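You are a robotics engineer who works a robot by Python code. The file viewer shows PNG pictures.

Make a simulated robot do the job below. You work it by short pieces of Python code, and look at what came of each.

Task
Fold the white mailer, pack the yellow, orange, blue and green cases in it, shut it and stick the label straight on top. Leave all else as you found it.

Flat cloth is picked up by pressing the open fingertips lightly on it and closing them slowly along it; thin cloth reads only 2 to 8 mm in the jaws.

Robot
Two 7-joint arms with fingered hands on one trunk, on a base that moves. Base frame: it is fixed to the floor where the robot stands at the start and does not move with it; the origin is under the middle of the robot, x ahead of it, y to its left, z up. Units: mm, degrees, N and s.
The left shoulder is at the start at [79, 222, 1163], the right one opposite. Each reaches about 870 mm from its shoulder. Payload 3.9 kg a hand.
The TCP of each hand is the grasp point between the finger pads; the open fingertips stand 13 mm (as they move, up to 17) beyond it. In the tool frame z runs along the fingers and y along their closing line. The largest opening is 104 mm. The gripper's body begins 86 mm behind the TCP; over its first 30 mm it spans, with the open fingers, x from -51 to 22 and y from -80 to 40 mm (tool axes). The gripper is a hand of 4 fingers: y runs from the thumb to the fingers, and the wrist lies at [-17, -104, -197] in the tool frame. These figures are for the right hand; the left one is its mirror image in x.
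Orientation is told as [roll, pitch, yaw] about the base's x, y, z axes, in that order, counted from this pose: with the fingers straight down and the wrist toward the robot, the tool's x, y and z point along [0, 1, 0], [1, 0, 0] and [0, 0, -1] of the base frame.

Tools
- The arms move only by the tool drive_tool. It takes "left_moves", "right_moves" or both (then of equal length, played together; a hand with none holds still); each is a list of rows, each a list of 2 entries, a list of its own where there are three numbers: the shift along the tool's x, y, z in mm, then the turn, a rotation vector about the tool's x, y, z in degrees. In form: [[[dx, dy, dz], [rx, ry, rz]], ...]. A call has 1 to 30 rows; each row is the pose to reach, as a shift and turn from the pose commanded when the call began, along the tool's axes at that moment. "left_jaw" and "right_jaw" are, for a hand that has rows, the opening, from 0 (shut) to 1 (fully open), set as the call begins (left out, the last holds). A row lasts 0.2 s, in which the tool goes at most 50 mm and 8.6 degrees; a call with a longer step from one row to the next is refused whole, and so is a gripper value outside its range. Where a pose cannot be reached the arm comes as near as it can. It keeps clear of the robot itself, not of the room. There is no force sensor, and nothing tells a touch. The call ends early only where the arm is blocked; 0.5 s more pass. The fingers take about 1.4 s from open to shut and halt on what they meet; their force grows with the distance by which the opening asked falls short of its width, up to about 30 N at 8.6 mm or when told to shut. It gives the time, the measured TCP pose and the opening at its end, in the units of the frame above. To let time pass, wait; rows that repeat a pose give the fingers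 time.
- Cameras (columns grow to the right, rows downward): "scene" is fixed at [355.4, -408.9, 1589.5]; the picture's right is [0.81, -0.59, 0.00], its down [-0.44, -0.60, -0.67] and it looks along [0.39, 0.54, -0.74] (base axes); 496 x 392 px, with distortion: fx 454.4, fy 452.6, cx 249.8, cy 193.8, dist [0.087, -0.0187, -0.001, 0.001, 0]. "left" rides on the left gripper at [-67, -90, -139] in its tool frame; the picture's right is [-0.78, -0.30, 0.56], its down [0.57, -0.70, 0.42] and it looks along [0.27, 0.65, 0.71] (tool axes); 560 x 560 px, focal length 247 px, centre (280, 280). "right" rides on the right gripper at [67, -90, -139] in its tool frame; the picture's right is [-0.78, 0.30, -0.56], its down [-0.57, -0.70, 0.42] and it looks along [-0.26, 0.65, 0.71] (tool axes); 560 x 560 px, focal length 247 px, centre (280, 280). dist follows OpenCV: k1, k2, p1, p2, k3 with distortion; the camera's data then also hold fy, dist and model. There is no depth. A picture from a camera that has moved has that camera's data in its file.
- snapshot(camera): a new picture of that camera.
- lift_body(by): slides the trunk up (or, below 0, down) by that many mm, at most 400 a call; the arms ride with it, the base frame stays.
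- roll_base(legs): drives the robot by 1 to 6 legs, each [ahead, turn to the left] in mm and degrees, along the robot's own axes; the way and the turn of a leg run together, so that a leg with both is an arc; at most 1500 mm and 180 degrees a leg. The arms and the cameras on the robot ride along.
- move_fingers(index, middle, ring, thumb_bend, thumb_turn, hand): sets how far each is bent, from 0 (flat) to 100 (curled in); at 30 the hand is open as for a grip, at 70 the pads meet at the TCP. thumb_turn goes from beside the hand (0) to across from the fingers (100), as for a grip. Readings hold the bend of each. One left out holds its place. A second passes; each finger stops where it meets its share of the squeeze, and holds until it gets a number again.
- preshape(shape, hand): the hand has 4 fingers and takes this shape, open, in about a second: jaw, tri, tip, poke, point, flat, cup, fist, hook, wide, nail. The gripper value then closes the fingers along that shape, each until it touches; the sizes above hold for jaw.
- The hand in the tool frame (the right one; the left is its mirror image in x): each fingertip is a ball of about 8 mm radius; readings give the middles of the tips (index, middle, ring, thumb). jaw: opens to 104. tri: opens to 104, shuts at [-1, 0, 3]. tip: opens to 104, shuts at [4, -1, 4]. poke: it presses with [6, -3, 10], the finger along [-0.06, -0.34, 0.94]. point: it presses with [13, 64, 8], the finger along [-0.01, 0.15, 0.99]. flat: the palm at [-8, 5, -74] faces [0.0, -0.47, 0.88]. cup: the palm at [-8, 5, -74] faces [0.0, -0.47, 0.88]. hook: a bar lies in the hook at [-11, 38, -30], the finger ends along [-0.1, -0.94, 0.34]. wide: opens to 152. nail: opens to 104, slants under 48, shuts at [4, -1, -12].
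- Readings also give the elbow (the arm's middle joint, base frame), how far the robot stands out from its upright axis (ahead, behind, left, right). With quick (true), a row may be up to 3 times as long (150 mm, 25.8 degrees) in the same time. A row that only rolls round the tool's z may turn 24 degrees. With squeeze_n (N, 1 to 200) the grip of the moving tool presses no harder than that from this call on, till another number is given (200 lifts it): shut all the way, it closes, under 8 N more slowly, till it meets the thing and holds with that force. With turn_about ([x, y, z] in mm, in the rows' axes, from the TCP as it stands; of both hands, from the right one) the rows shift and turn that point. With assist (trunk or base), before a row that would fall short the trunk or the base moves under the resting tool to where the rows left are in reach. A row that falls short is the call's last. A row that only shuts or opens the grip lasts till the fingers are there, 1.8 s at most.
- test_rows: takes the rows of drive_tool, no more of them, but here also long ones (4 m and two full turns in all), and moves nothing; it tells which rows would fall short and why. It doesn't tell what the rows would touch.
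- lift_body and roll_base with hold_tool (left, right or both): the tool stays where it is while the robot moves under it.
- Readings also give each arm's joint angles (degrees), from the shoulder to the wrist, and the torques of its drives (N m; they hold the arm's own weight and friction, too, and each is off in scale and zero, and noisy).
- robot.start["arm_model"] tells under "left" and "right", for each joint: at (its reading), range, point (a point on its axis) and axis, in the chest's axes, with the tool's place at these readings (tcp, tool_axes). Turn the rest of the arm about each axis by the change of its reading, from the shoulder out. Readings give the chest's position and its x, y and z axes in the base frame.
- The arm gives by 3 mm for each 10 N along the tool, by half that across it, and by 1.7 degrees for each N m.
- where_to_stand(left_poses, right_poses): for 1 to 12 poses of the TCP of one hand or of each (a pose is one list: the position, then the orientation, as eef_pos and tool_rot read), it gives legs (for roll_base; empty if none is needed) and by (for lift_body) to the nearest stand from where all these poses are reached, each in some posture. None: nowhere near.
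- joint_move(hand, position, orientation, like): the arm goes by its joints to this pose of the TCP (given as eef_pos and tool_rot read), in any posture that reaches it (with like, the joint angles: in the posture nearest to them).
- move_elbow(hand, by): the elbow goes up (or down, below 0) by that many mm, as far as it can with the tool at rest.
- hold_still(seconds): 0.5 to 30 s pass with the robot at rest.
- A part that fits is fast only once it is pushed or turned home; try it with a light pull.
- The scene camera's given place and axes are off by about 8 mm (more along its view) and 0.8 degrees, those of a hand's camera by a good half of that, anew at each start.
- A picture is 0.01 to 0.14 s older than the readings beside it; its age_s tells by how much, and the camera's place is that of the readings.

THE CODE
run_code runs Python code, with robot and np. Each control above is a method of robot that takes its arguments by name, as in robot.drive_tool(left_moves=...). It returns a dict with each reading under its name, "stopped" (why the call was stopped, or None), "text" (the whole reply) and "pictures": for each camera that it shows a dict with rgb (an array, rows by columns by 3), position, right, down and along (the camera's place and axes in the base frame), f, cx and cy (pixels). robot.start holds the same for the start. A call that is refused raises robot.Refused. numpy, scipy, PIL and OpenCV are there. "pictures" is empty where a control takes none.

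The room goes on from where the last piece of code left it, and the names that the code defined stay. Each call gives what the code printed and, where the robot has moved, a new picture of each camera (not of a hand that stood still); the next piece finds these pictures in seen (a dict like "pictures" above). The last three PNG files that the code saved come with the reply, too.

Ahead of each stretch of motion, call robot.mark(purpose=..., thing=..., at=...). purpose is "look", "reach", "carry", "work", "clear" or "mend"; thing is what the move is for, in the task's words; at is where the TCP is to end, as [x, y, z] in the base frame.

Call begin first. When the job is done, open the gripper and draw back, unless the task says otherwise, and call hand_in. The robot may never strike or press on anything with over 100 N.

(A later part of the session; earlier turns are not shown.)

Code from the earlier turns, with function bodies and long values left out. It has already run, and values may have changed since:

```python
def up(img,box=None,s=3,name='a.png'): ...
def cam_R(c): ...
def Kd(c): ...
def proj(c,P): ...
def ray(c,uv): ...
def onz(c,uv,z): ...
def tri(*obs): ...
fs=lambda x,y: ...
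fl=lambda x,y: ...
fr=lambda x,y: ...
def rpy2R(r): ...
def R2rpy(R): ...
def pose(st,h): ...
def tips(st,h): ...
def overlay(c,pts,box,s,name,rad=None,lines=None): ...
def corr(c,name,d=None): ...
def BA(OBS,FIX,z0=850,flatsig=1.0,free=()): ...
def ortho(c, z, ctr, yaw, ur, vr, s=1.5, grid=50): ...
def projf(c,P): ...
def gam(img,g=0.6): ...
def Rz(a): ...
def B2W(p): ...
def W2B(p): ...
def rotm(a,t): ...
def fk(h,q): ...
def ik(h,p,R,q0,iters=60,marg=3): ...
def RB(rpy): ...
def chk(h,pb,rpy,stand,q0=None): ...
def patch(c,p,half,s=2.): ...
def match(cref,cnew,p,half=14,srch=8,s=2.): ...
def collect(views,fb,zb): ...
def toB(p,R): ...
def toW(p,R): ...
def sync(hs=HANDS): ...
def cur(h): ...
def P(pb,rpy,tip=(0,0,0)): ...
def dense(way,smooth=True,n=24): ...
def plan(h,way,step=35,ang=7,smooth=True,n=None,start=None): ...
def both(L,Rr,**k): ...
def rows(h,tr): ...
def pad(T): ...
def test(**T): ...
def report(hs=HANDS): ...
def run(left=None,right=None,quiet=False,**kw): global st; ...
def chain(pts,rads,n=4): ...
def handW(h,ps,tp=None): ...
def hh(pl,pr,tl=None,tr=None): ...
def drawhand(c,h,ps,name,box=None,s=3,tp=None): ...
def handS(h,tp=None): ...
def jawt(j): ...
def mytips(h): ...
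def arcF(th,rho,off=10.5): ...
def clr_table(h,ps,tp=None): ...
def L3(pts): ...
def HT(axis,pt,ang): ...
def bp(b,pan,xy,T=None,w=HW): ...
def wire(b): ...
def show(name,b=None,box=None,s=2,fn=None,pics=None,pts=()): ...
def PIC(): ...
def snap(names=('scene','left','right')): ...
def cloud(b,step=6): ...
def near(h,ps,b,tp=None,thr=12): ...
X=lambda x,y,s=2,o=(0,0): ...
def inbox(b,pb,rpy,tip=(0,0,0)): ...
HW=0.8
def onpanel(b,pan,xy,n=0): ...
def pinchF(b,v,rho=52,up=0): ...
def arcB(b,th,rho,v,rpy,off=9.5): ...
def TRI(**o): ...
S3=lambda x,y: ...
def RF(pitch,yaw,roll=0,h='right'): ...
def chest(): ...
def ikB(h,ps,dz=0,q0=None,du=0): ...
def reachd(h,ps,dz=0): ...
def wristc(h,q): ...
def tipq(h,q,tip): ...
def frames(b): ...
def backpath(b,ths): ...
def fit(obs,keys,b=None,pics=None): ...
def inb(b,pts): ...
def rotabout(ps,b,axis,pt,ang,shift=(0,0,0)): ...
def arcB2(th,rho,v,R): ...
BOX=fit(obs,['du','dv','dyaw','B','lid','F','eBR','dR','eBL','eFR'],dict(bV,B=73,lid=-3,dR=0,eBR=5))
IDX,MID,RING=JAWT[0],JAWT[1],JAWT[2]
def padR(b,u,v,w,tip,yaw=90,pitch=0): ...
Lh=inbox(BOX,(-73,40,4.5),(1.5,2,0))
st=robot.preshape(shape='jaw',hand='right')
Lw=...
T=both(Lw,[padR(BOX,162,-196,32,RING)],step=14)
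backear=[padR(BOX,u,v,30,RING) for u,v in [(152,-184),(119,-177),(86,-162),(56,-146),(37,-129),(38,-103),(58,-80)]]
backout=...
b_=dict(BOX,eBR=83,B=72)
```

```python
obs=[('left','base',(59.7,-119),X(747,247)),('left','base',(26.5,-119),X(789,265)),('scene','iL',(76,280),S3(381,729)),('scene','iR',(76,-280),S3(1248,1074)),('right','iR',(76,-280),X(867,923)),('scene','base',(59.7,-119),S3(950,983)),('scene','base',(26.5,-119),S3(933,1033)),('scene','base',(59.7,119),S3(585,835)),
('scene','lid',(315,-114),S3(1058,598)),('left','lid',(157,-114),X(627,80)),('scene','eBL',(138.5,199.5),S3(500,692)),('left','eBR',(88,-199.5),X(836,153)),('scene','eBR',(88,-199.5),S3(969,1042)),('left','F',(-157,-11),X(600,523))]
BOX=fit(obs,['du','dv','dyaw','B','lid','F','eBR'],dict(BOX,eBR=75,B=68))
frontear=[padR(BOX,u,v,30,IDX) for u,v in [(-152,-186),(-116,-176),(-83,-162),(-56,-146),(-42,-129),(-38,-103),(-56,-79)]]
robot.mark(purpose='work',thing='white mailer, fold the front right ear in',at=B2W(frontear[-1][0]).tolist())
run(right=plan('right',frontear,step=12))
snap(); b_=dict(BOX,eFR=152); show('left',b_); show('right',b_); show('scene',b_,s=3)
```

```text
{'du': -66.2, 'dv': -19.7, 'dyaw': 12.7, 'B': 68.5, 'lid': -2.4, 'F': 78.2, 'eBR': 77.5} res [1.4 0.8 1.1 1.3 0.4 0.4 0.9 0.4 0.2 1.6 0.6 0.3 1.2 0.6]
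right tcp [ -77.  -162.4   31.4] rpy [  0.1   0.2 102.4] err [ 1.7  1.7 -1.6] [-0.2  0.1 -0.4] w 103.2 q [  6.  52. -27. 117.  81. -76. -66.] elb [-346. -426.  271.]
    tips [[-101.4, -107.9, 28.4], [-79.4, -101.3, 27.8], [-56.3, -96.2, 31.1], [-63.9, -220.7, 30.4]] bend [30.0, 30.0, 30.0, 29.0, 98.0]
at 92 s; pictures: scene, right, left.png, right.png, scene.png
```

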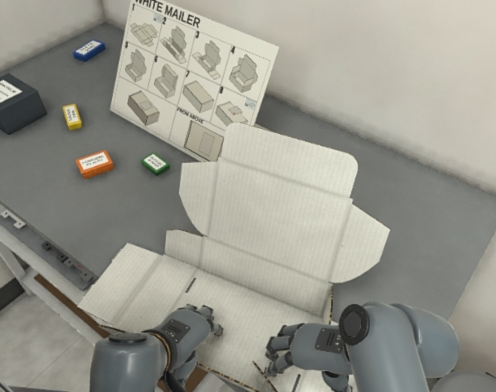

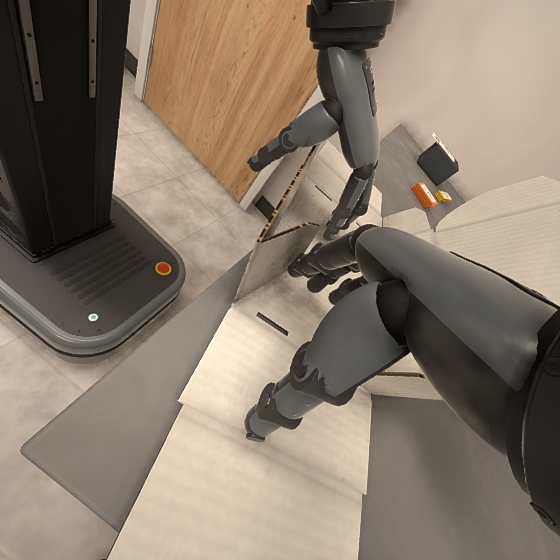

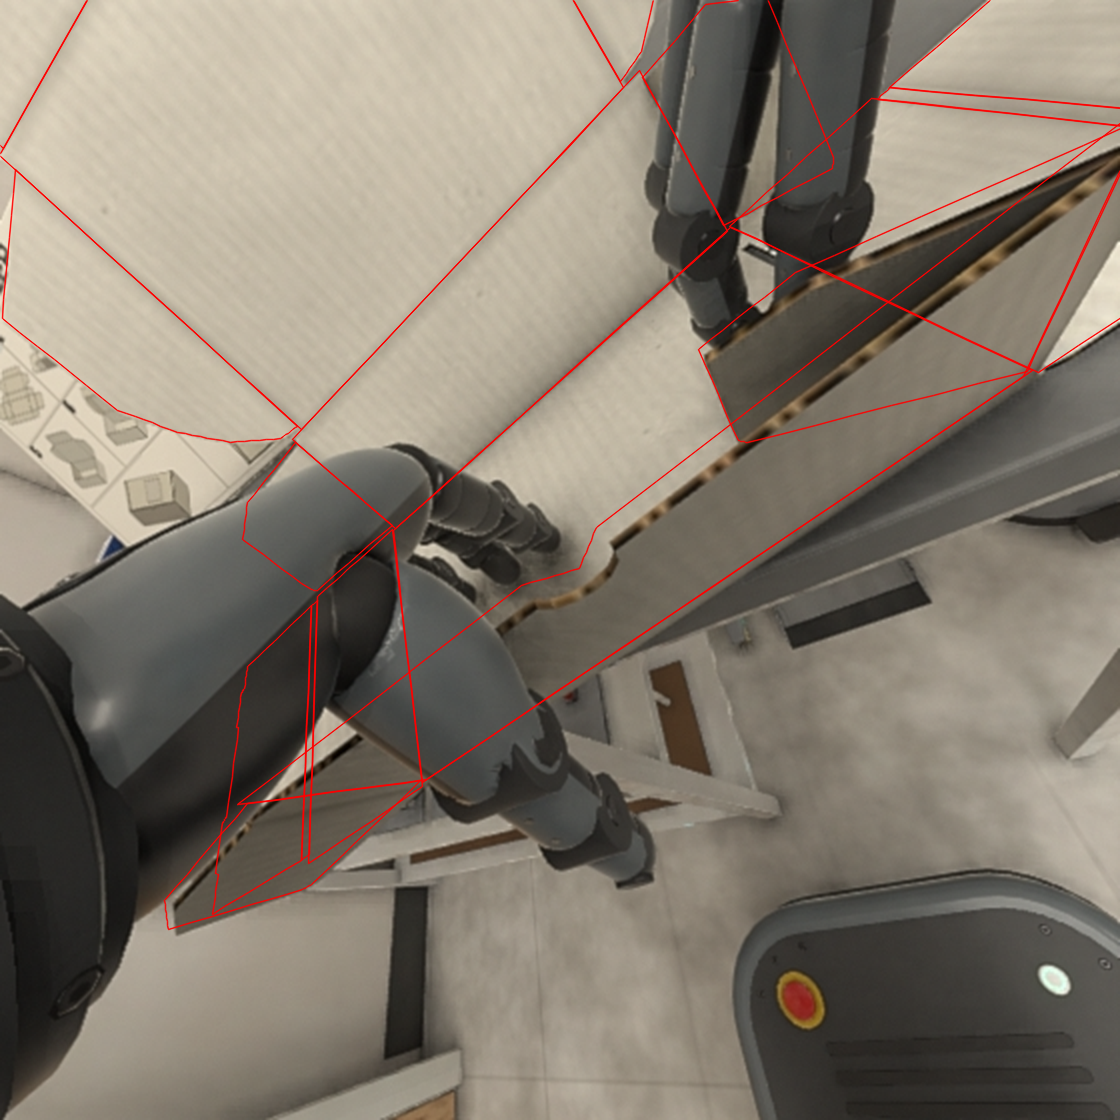

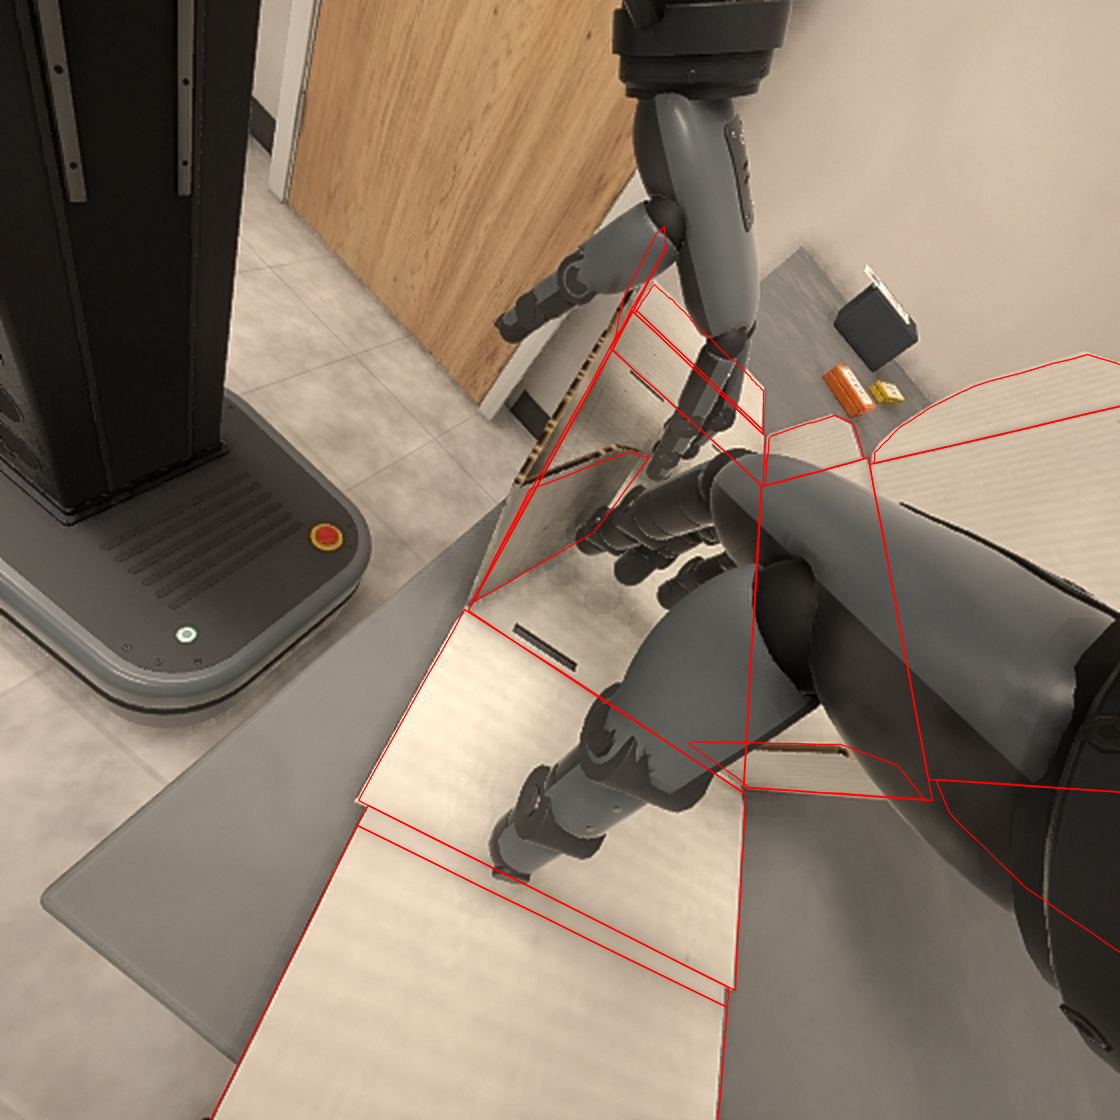

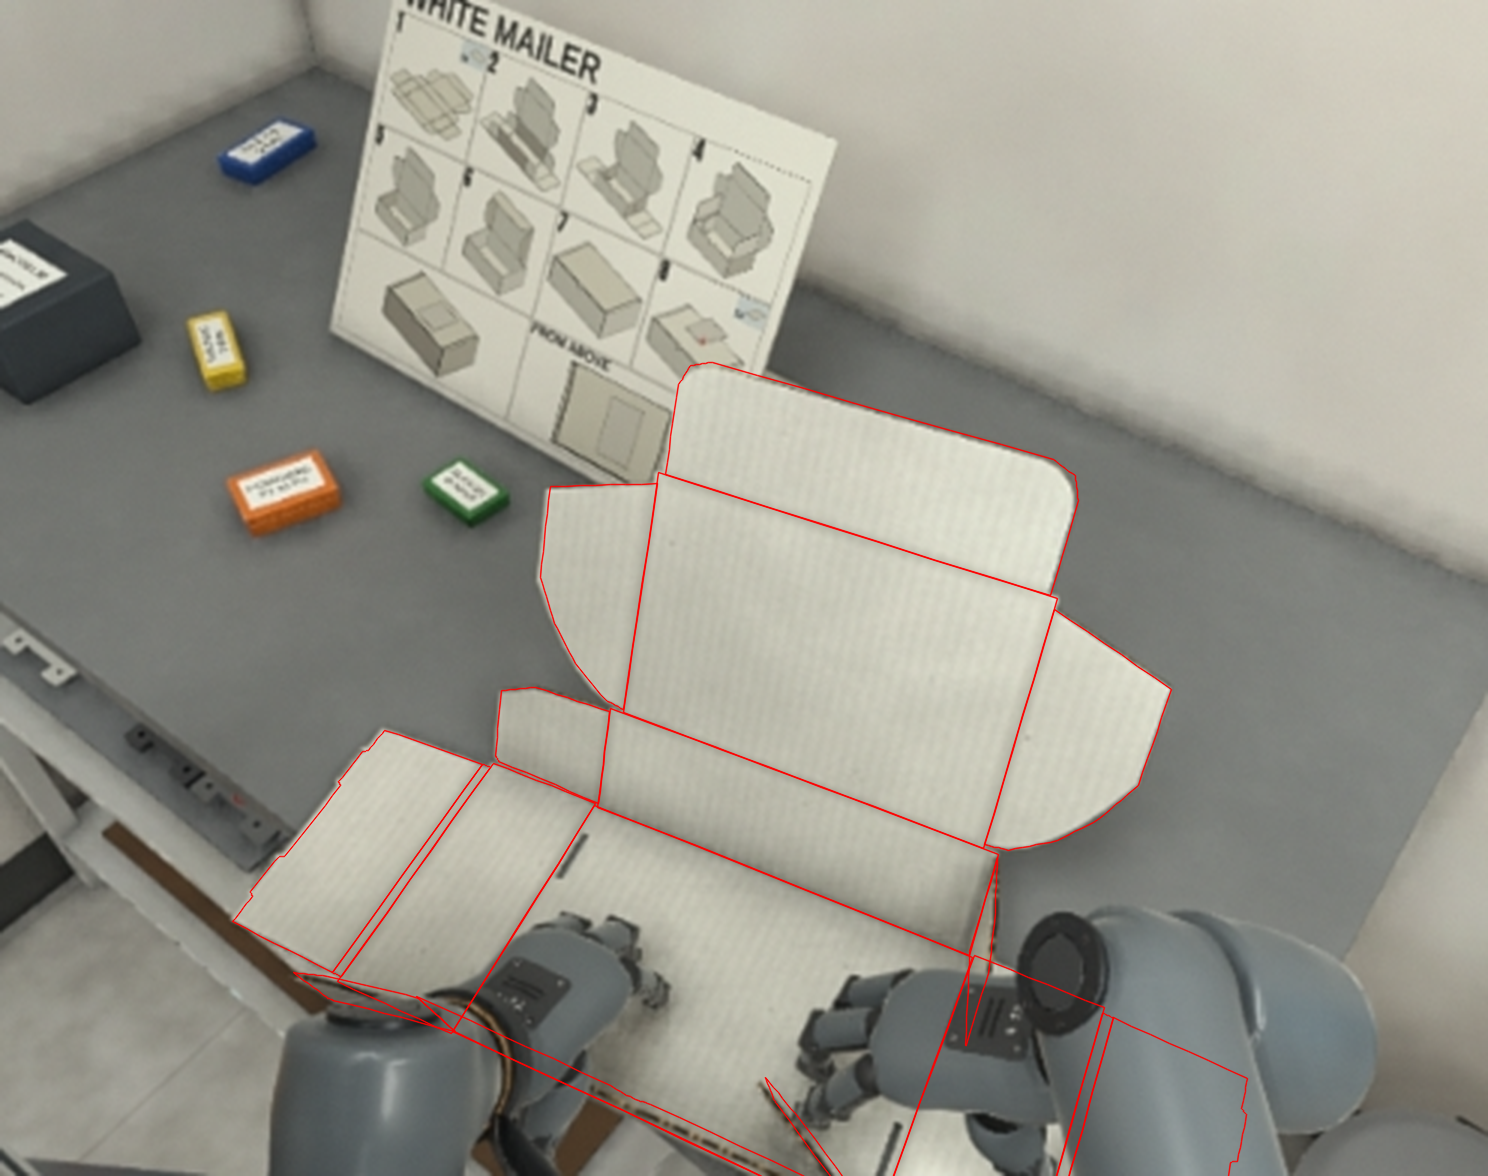

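```python
def sidept(b,sg,S_,t,d,ub,off=9.0):
    n='L' if sg>0 else 'R'
    bb=dict(b); bb['S'+n]=S_; bb['r'+n]=t/2; bb['i'+n]=t/2
    return bp(bb,'i'+n,(ub,sg*(207+d)),w=HW-off),bb
def sidepose(b,sg,S_,t,d,ub,head,pitch,tip):
    p,bb=sidept(b,sg,S_,t,d,ub)
    return P(p,RB((0,pitch,b['dyaw']-sg*head)),tip),bb
BOX.update(eFR=78,F=76)
out=[padR(BOX,u,v,w,IDX) for u,v,w in [(-40,-103,30),(-40,-135,30),(-50,-200,32)]]
out+=[P((-72,-300,32),(0,-28,72),IDX),P((-74,-326,8),(0,-35,64),IDX),P((-72,-320,-14),(0,-35,62),IDX)]
under=P((-64,-299.5,-13),(0,-35,62),IDX)
SP=[(3,3,66,-57,50,-35),(10,8,64,-56,52,-35),(25,15,60,-55,62,-32),(45,22,56,-54,76,-28),(65,28,53,-53,88,-24),(80,32,51,-53,90,-20),(90,38,50,-53,90,-16),(90,50,48,-53,90,-13),(90,62,47,-53,90,-10)]
for w in plan('right',out,step=25): print(near('right',w,BOX,None,8),clr_table('right',w)[0] if w[0][1]>-300 else '',end=' ')
print(near('right',under,BOX,None,15),inb(BOX,under[0]+under[1]@IDX))
W=[]
for a in SP:
    w,bb=sidepose(BOX,-1,*a,IDX); W.append(w); print(a[:2],w[0]+w[1]@IDX,near('right',w,bb,None,5),hh(cur('left'),w)[0],reachd('right',w))
test(right=plan('right',out,step=40)+[under]+W)
```

```text
{} 21.0 {'mid-eFR': 3, 'idx-eFR': -1} 21.0 {'ring-eBR': 0, 'mid-eFR': -9, 'idx-eFR': -7} 21.0 {} 21.5 {} 22.5 {} 24.1 {} 18.7 {}  {}  {}  {}  {}  {}  {'idx-iR': 7}  {}  {'mid-iR': 3, 'idx-iR': -7} [[ -59.5 -273.4  -13. ]]
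(3, 3) [ -61.6 -299.     3.2] {'mid-iR': 1, 'idx-iR': -9} 275.4 561
(10, 8) [ -61.5 -294.8   26.6] {'mid-iR': 3, 'idx-iR': -7} 263.3 548
(25, 15) [ -64.6 -276.4   67.7] {'mid-iR': 5, 'idx-iR': -4} 234.1 528
(45, 22) [ -72.1 -238.7  107.4] {'mid-iR': 4, 'idx-iR': 0} 192.3 506
(65, 28) [ -81.6 -192.   128.8] {'mid-iR': 0, 'ring-iR': 2, 'idx-iR': 0} 152.1 486
(80, 32) [ -89.9 -155.3  132.1] {'mid-iR': -1, 'ring-iR': 2, 'idx-iR': 0} 126.2 458
(90, 38) [ -96.  -128.5  127.2] {'mid-iR': -1, 'ring-iR': 2, 'idx-iR': 1} 112.0 435
(90, 50) [ -97.7 -120.8  119.8] {'mid-iR': -1, 'ring-iR': 3, 'idx-iR': 0} 103.2 427
(90, 62) [ -99.2 -114.2  111.8] {'mid-iR': -1, 'ring-iR': 3, 'idx-iR': 0} 95.4 419
every row is in reach
right fingertips at the last pose, as now bent (base frame): [[546.0, -228.0, 960.0], [560.0, -207.0, 964.0], [581.0, -196.0, 967.0], [607.0, -317.0, 945.0]]
at 94 s; pictures: scene, right
```

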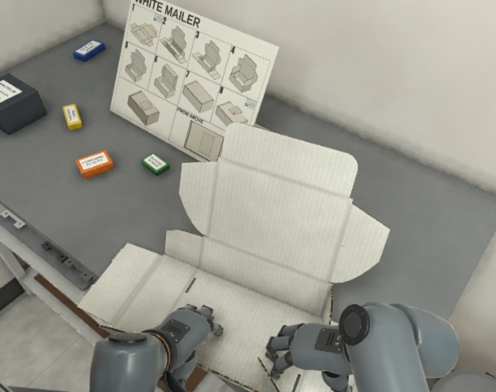

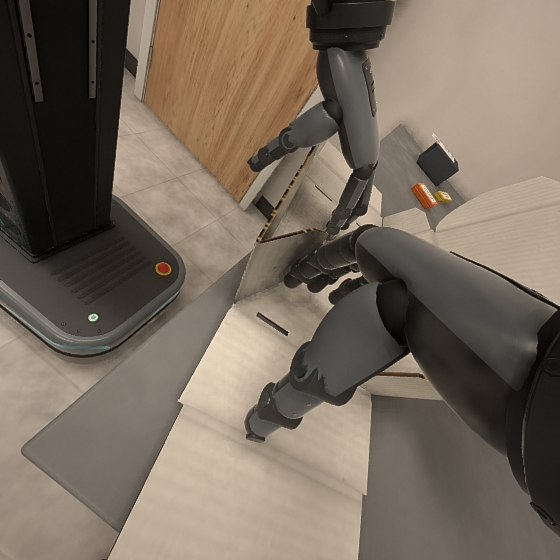

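```python
out[:3]=[padR(BOX,u,v,w,IDX) for u,v,w in [(-42,-103,30),(-45,-135,30),(-52,-200,32)]]
robot.mark(purpose='reach',thing='white mailer, right side wall',at=B2W(under[0]).tolist())
run(right=plan('right',out,step=24))
snap(); show('left',BOX); show('right',BOX); show('scene',BOX,s=3)
```

```text
right tcp [ -85.  -368.6  -44.4] rpy [  0.1 -35.   61.7] err [-0.1  1.2  1. ] [ 0.   0.1 -0.3] w 101.9 q [ -11.   42.    7.   71.  122.  -78. -107.] elb [-423. -408.  248.]
    tips [[-72.8, -322.2, -15.6], [-52.0, -329.8, -13.3], [-31.3, -341.5, -9.9], [-107.7, -411.2, -79.7]] bend [32.0, 30.0, 30.0, 29.0, 98.0]
at 99 s; pictures: scene, right, left.png, right.png, scene.png
```

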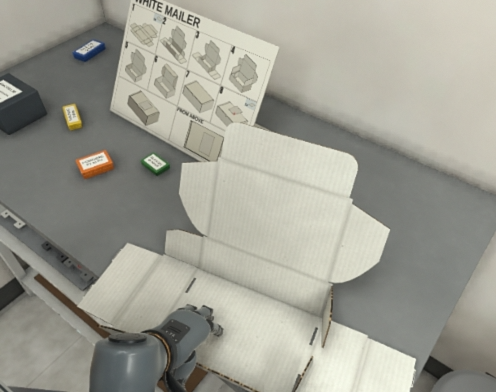

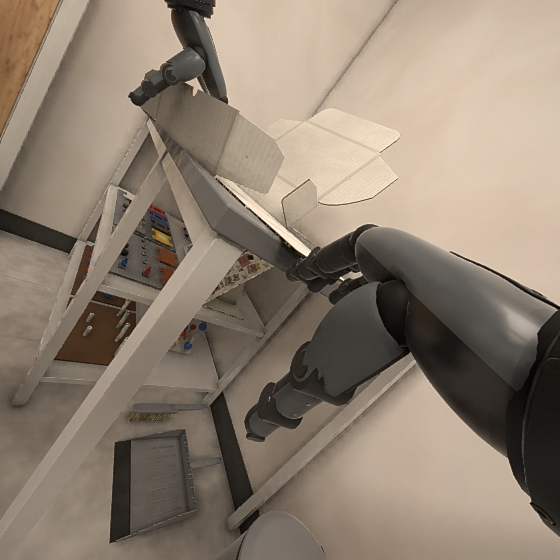

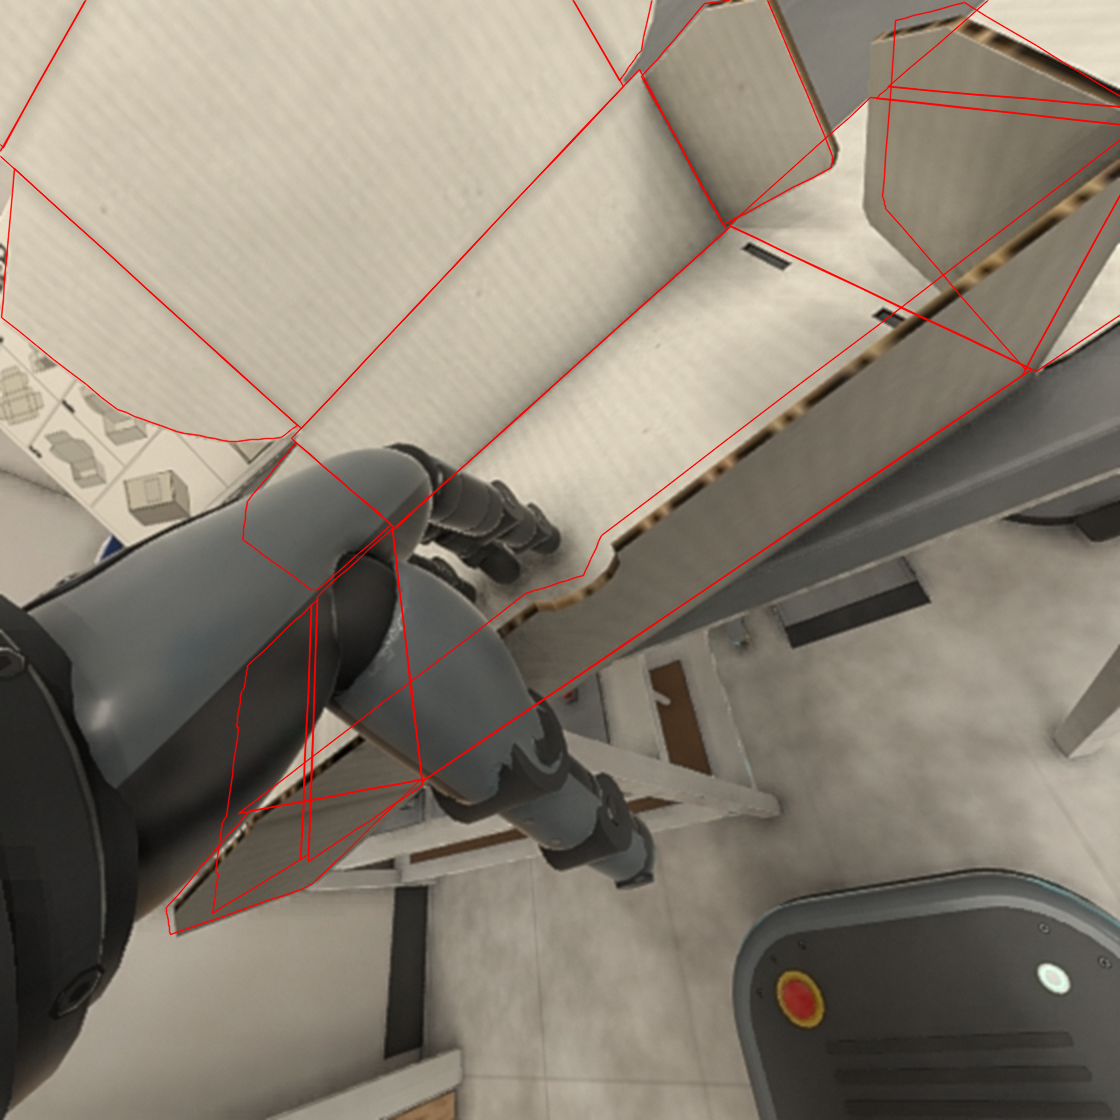

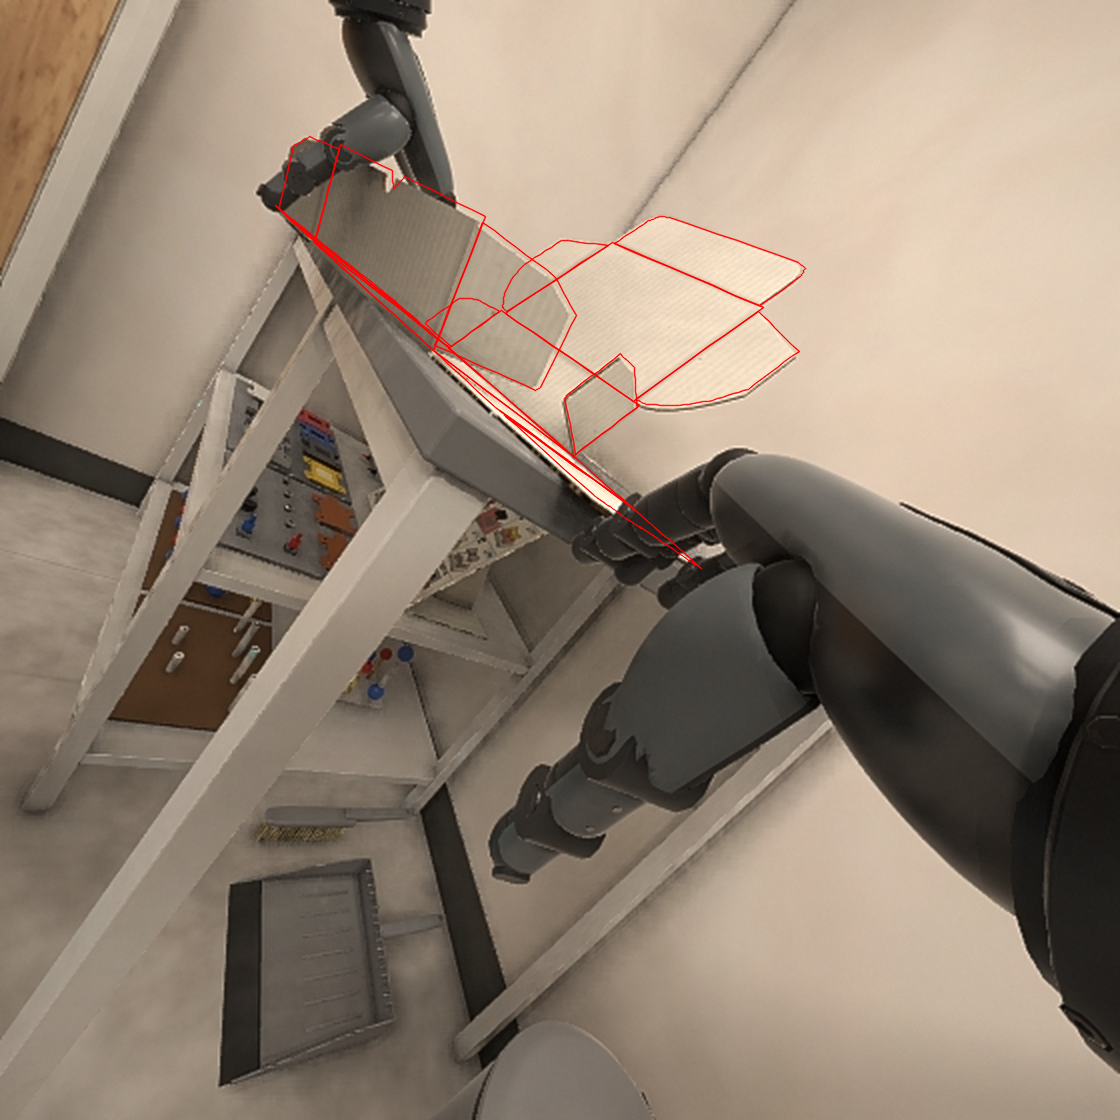

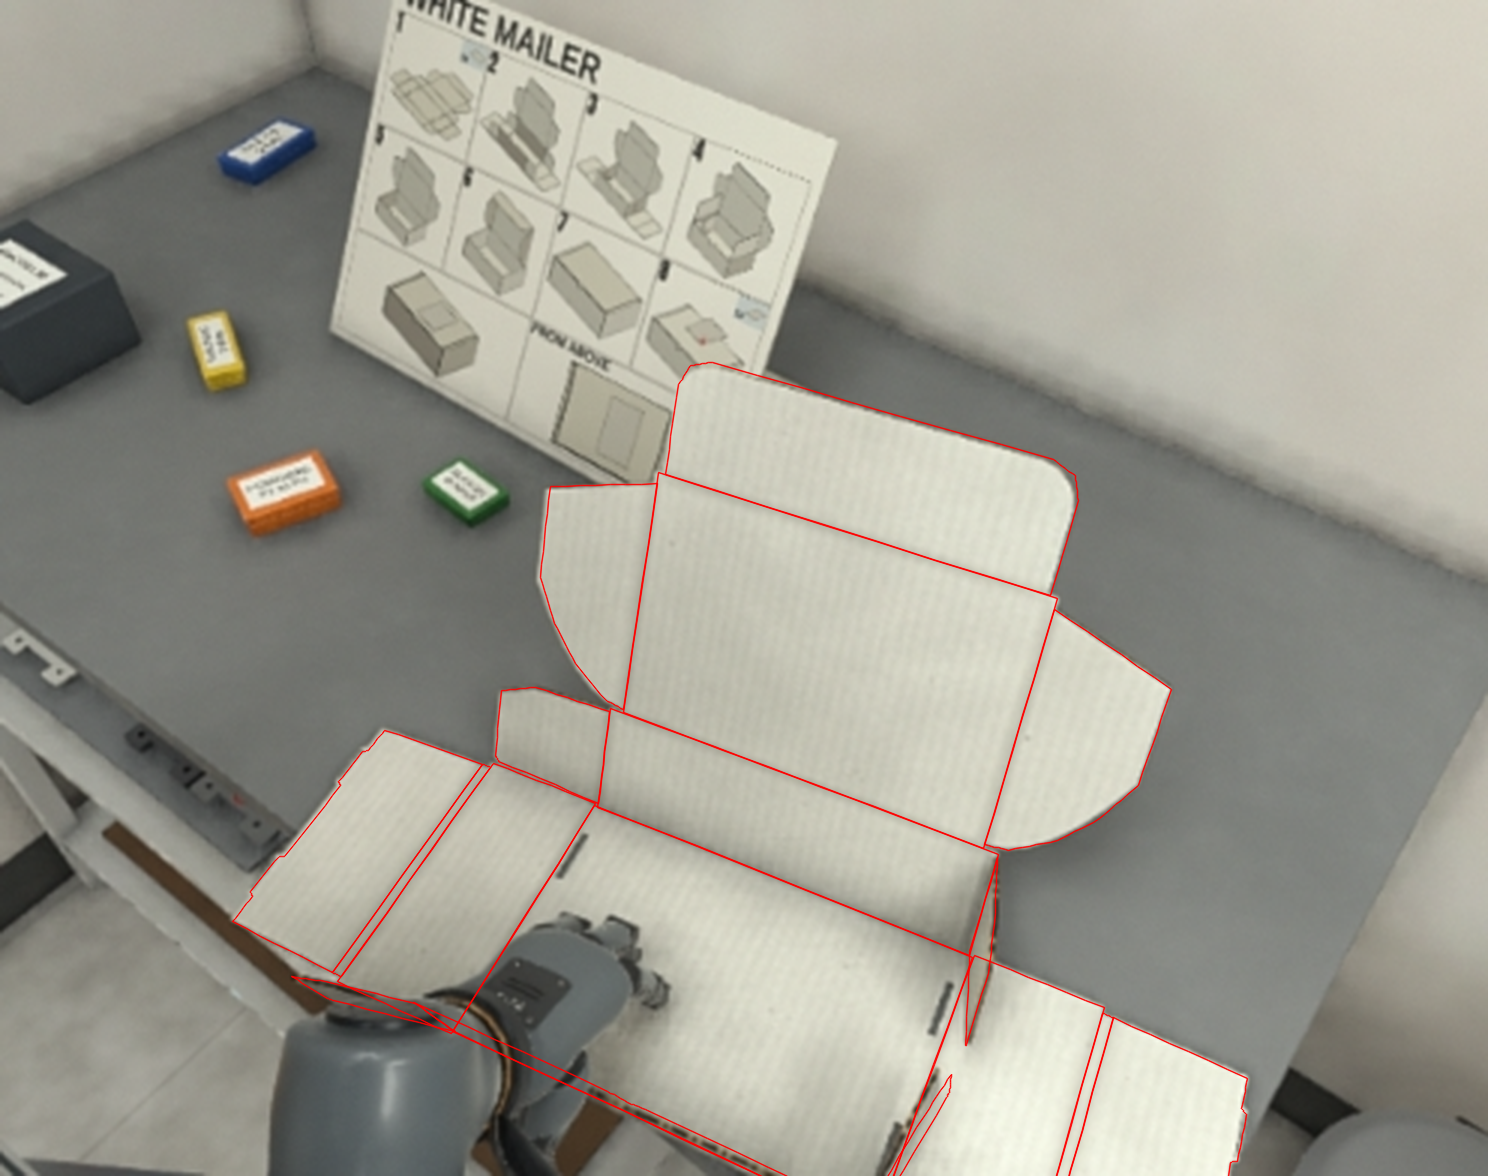

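```python
Rb=frames(BOX)['base'][:3,:3]
p,R=cur('left'); Lh=(p+Rb@np.array([16,0,0.5]),R)
robot.mark(purpose='work',thing='white mailer, hold the front wall upright',at=B2W(Lh[0]).tolist())
run(left=plan('left',[Lh],n=3),right=plan('right',[P((-66,-303,-15),(0,-35,62),IDX)],n=3),left_jaw=0.68)
print(st['left_joint torques'])
snap(); b_=dict(BOX,F=88,eFR=84); show('left',b_); show('right',b_); show('scene',b_,s=3)
```

```text
left tcp [-138.4    5.2   13.1] rpy [ 0.9  0.3 12.4] err [ 0.4 -0.2  8.1] [-0.2 -1.8 -0.1] w 76.8 q [ -9.  12. -65. 111. -38. -86.  73.] elb [-444.  271.  171.]
    tips [[-94.6, 2.8, 8.6], [-95.1, 25.6, 9.6], [-104.3, 46.4, 13.6], [-186.1, -5.1, 10.3]] bend [43.0, 40.0, 44.0, 39.0, 99.0]
right tcp [ -77.9 -352.2  -45.9] rpy [  0.1 -35.   61.7] err [1.  0.6 0.5] [ 0.   0.1 -0.3] w 101.9 q [ -11.   41.    6.   73.  120.  -76. -106.] elb [-424. -403.  241.]
    tips [[-65.7, -305.8, -17.1], [-44.9, -313.5, -14.8], [-24.2, -325.1, -11.4], [-100.6, -394.9, -81.2]] bend [32.0, 30.0, 30.0, 29.0, 98.0]
[-0.82, -1.3, 0.35, 1.64, 1.99, -0.48, -0.14]
at 100 s; pictures: scene, right, left, left.png, right.png, scene.png
```

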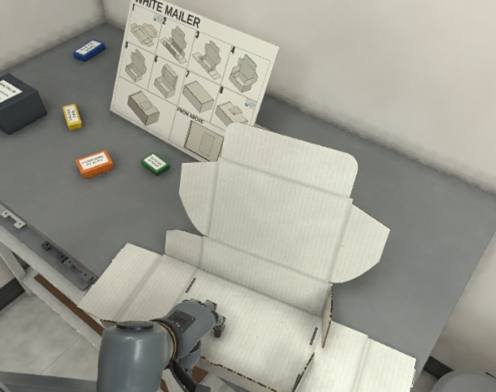

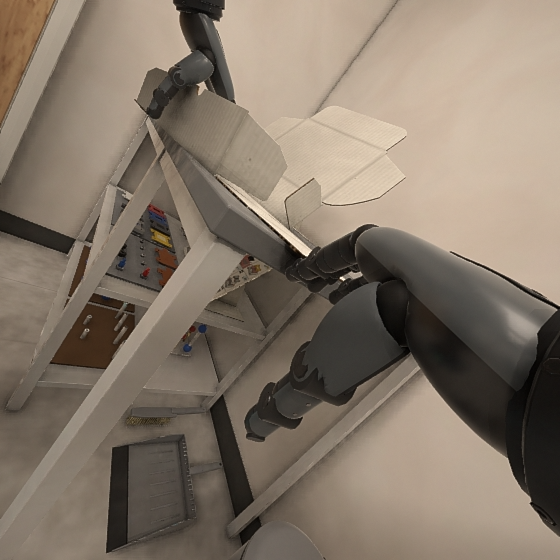

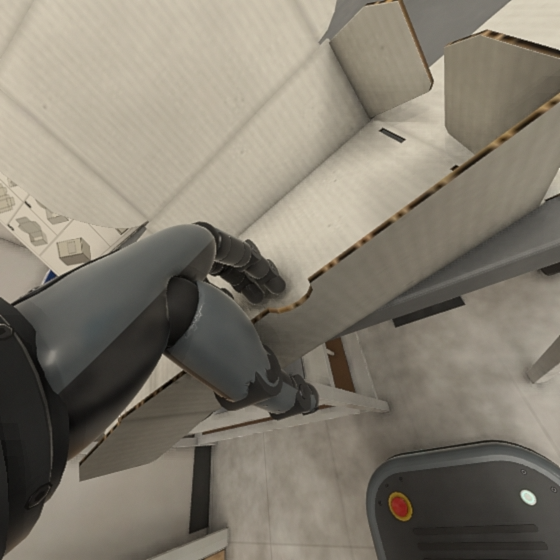

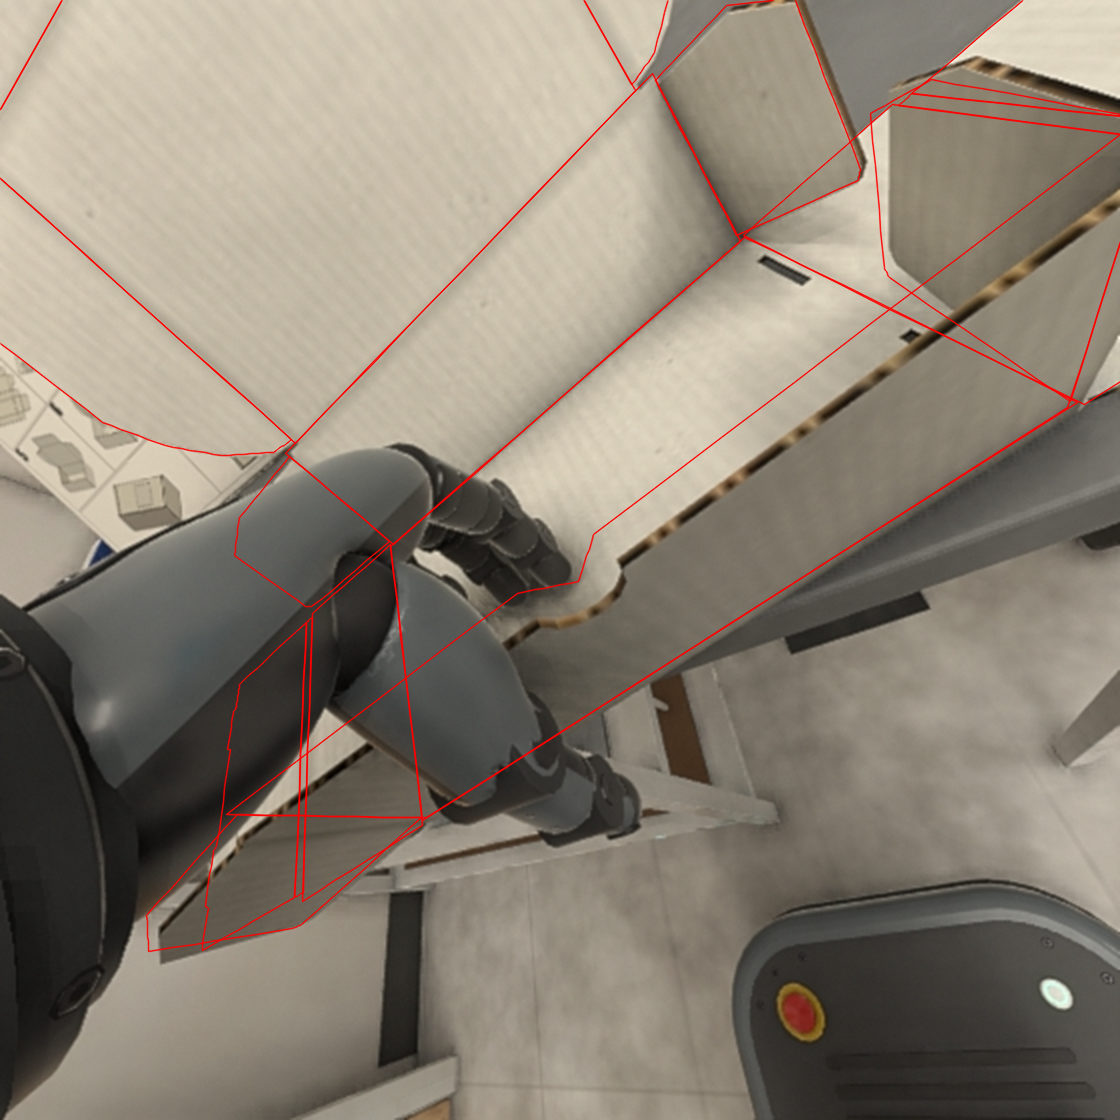

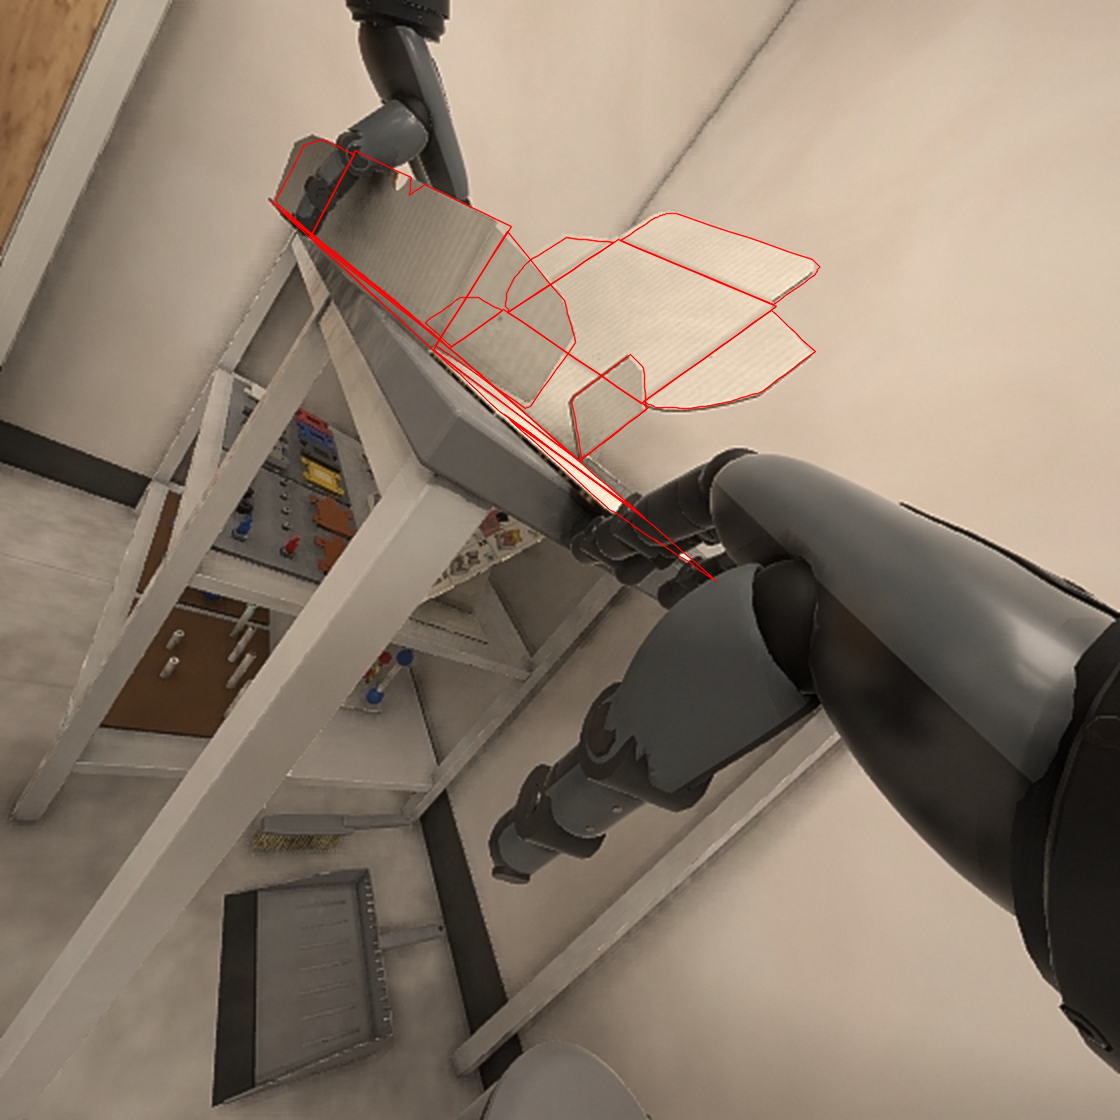

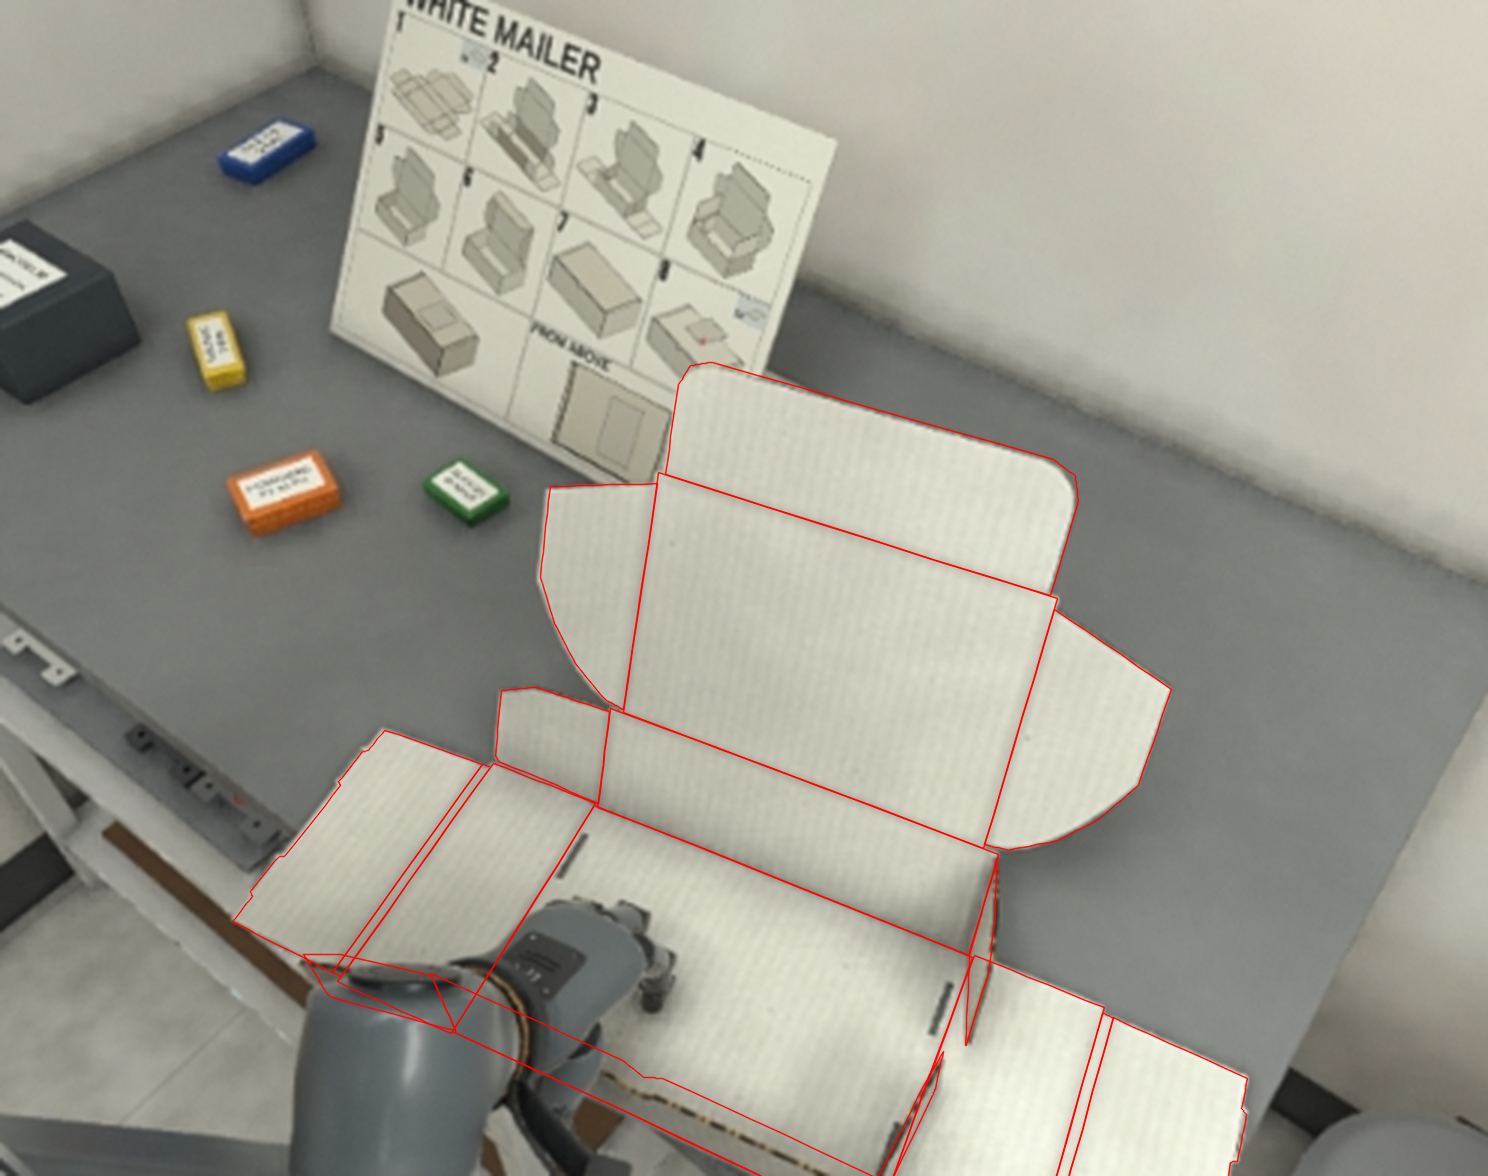

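```python
BOX.update(F=81,eFR=84)
W=[sidepose(BOX,-1,*a,IDX)[0] for a in SP[:8]]
robot.mark(purpose='work',thing='white mailer, fold the right side wall up',at=B2W(W[-1][0]).tolist())
run(right=plan('right',[P((-63,-298.5,-11),(0,-35,62),IDX)]+W,step=11,ang=4)); report(['left'])
snap(); b_=dict(BOX,SR=90,rR=25,iR=25,eFR=90,eBR=90); show('left',b_); show('right',b_); show('scene',b_,s=3)
```

```text
right tcp [ -70.6 -174.2  112. ] rpy [  0.2 -13.2 102.7] err [2.6 0.7 2.6] [ 0.2  0.2 -0. ] w 101.9 q [  4.  56. -14. 117. 104. -80. -71.] elb [-345. -445.  293.]
    tips [[-93.4, -124.0, 121.4], [-72.4, -116.3, 121.7], [-49.8, -109.5, 125.6], [-57.7, -231.8, 96.9]] bend [33.0, 31.0, 30.0, 29.0, 98.0]
left tcp [-136.4    6.6   13.5] rpy [ 0.9  0.2 12.5] err [2.4 1.2 8.5] [-0.2 -1.9 -0. ] w 61.8 q [ -9.  12. -65. 111. -38. -86.  73.] elb [-444.  271.  171.]
    tips [[-95.9, 5.4, 8.9], [-99.3, 26.1, 10.1], [-112.8, 45.8, 12.3], [-176.6, -1.5, 10.4]] bend [45.0, 45.0, 52.0, 47.0, 99.0]
at 106 s; pictures: scene, right, left, left.png, right.png, scene.png
```

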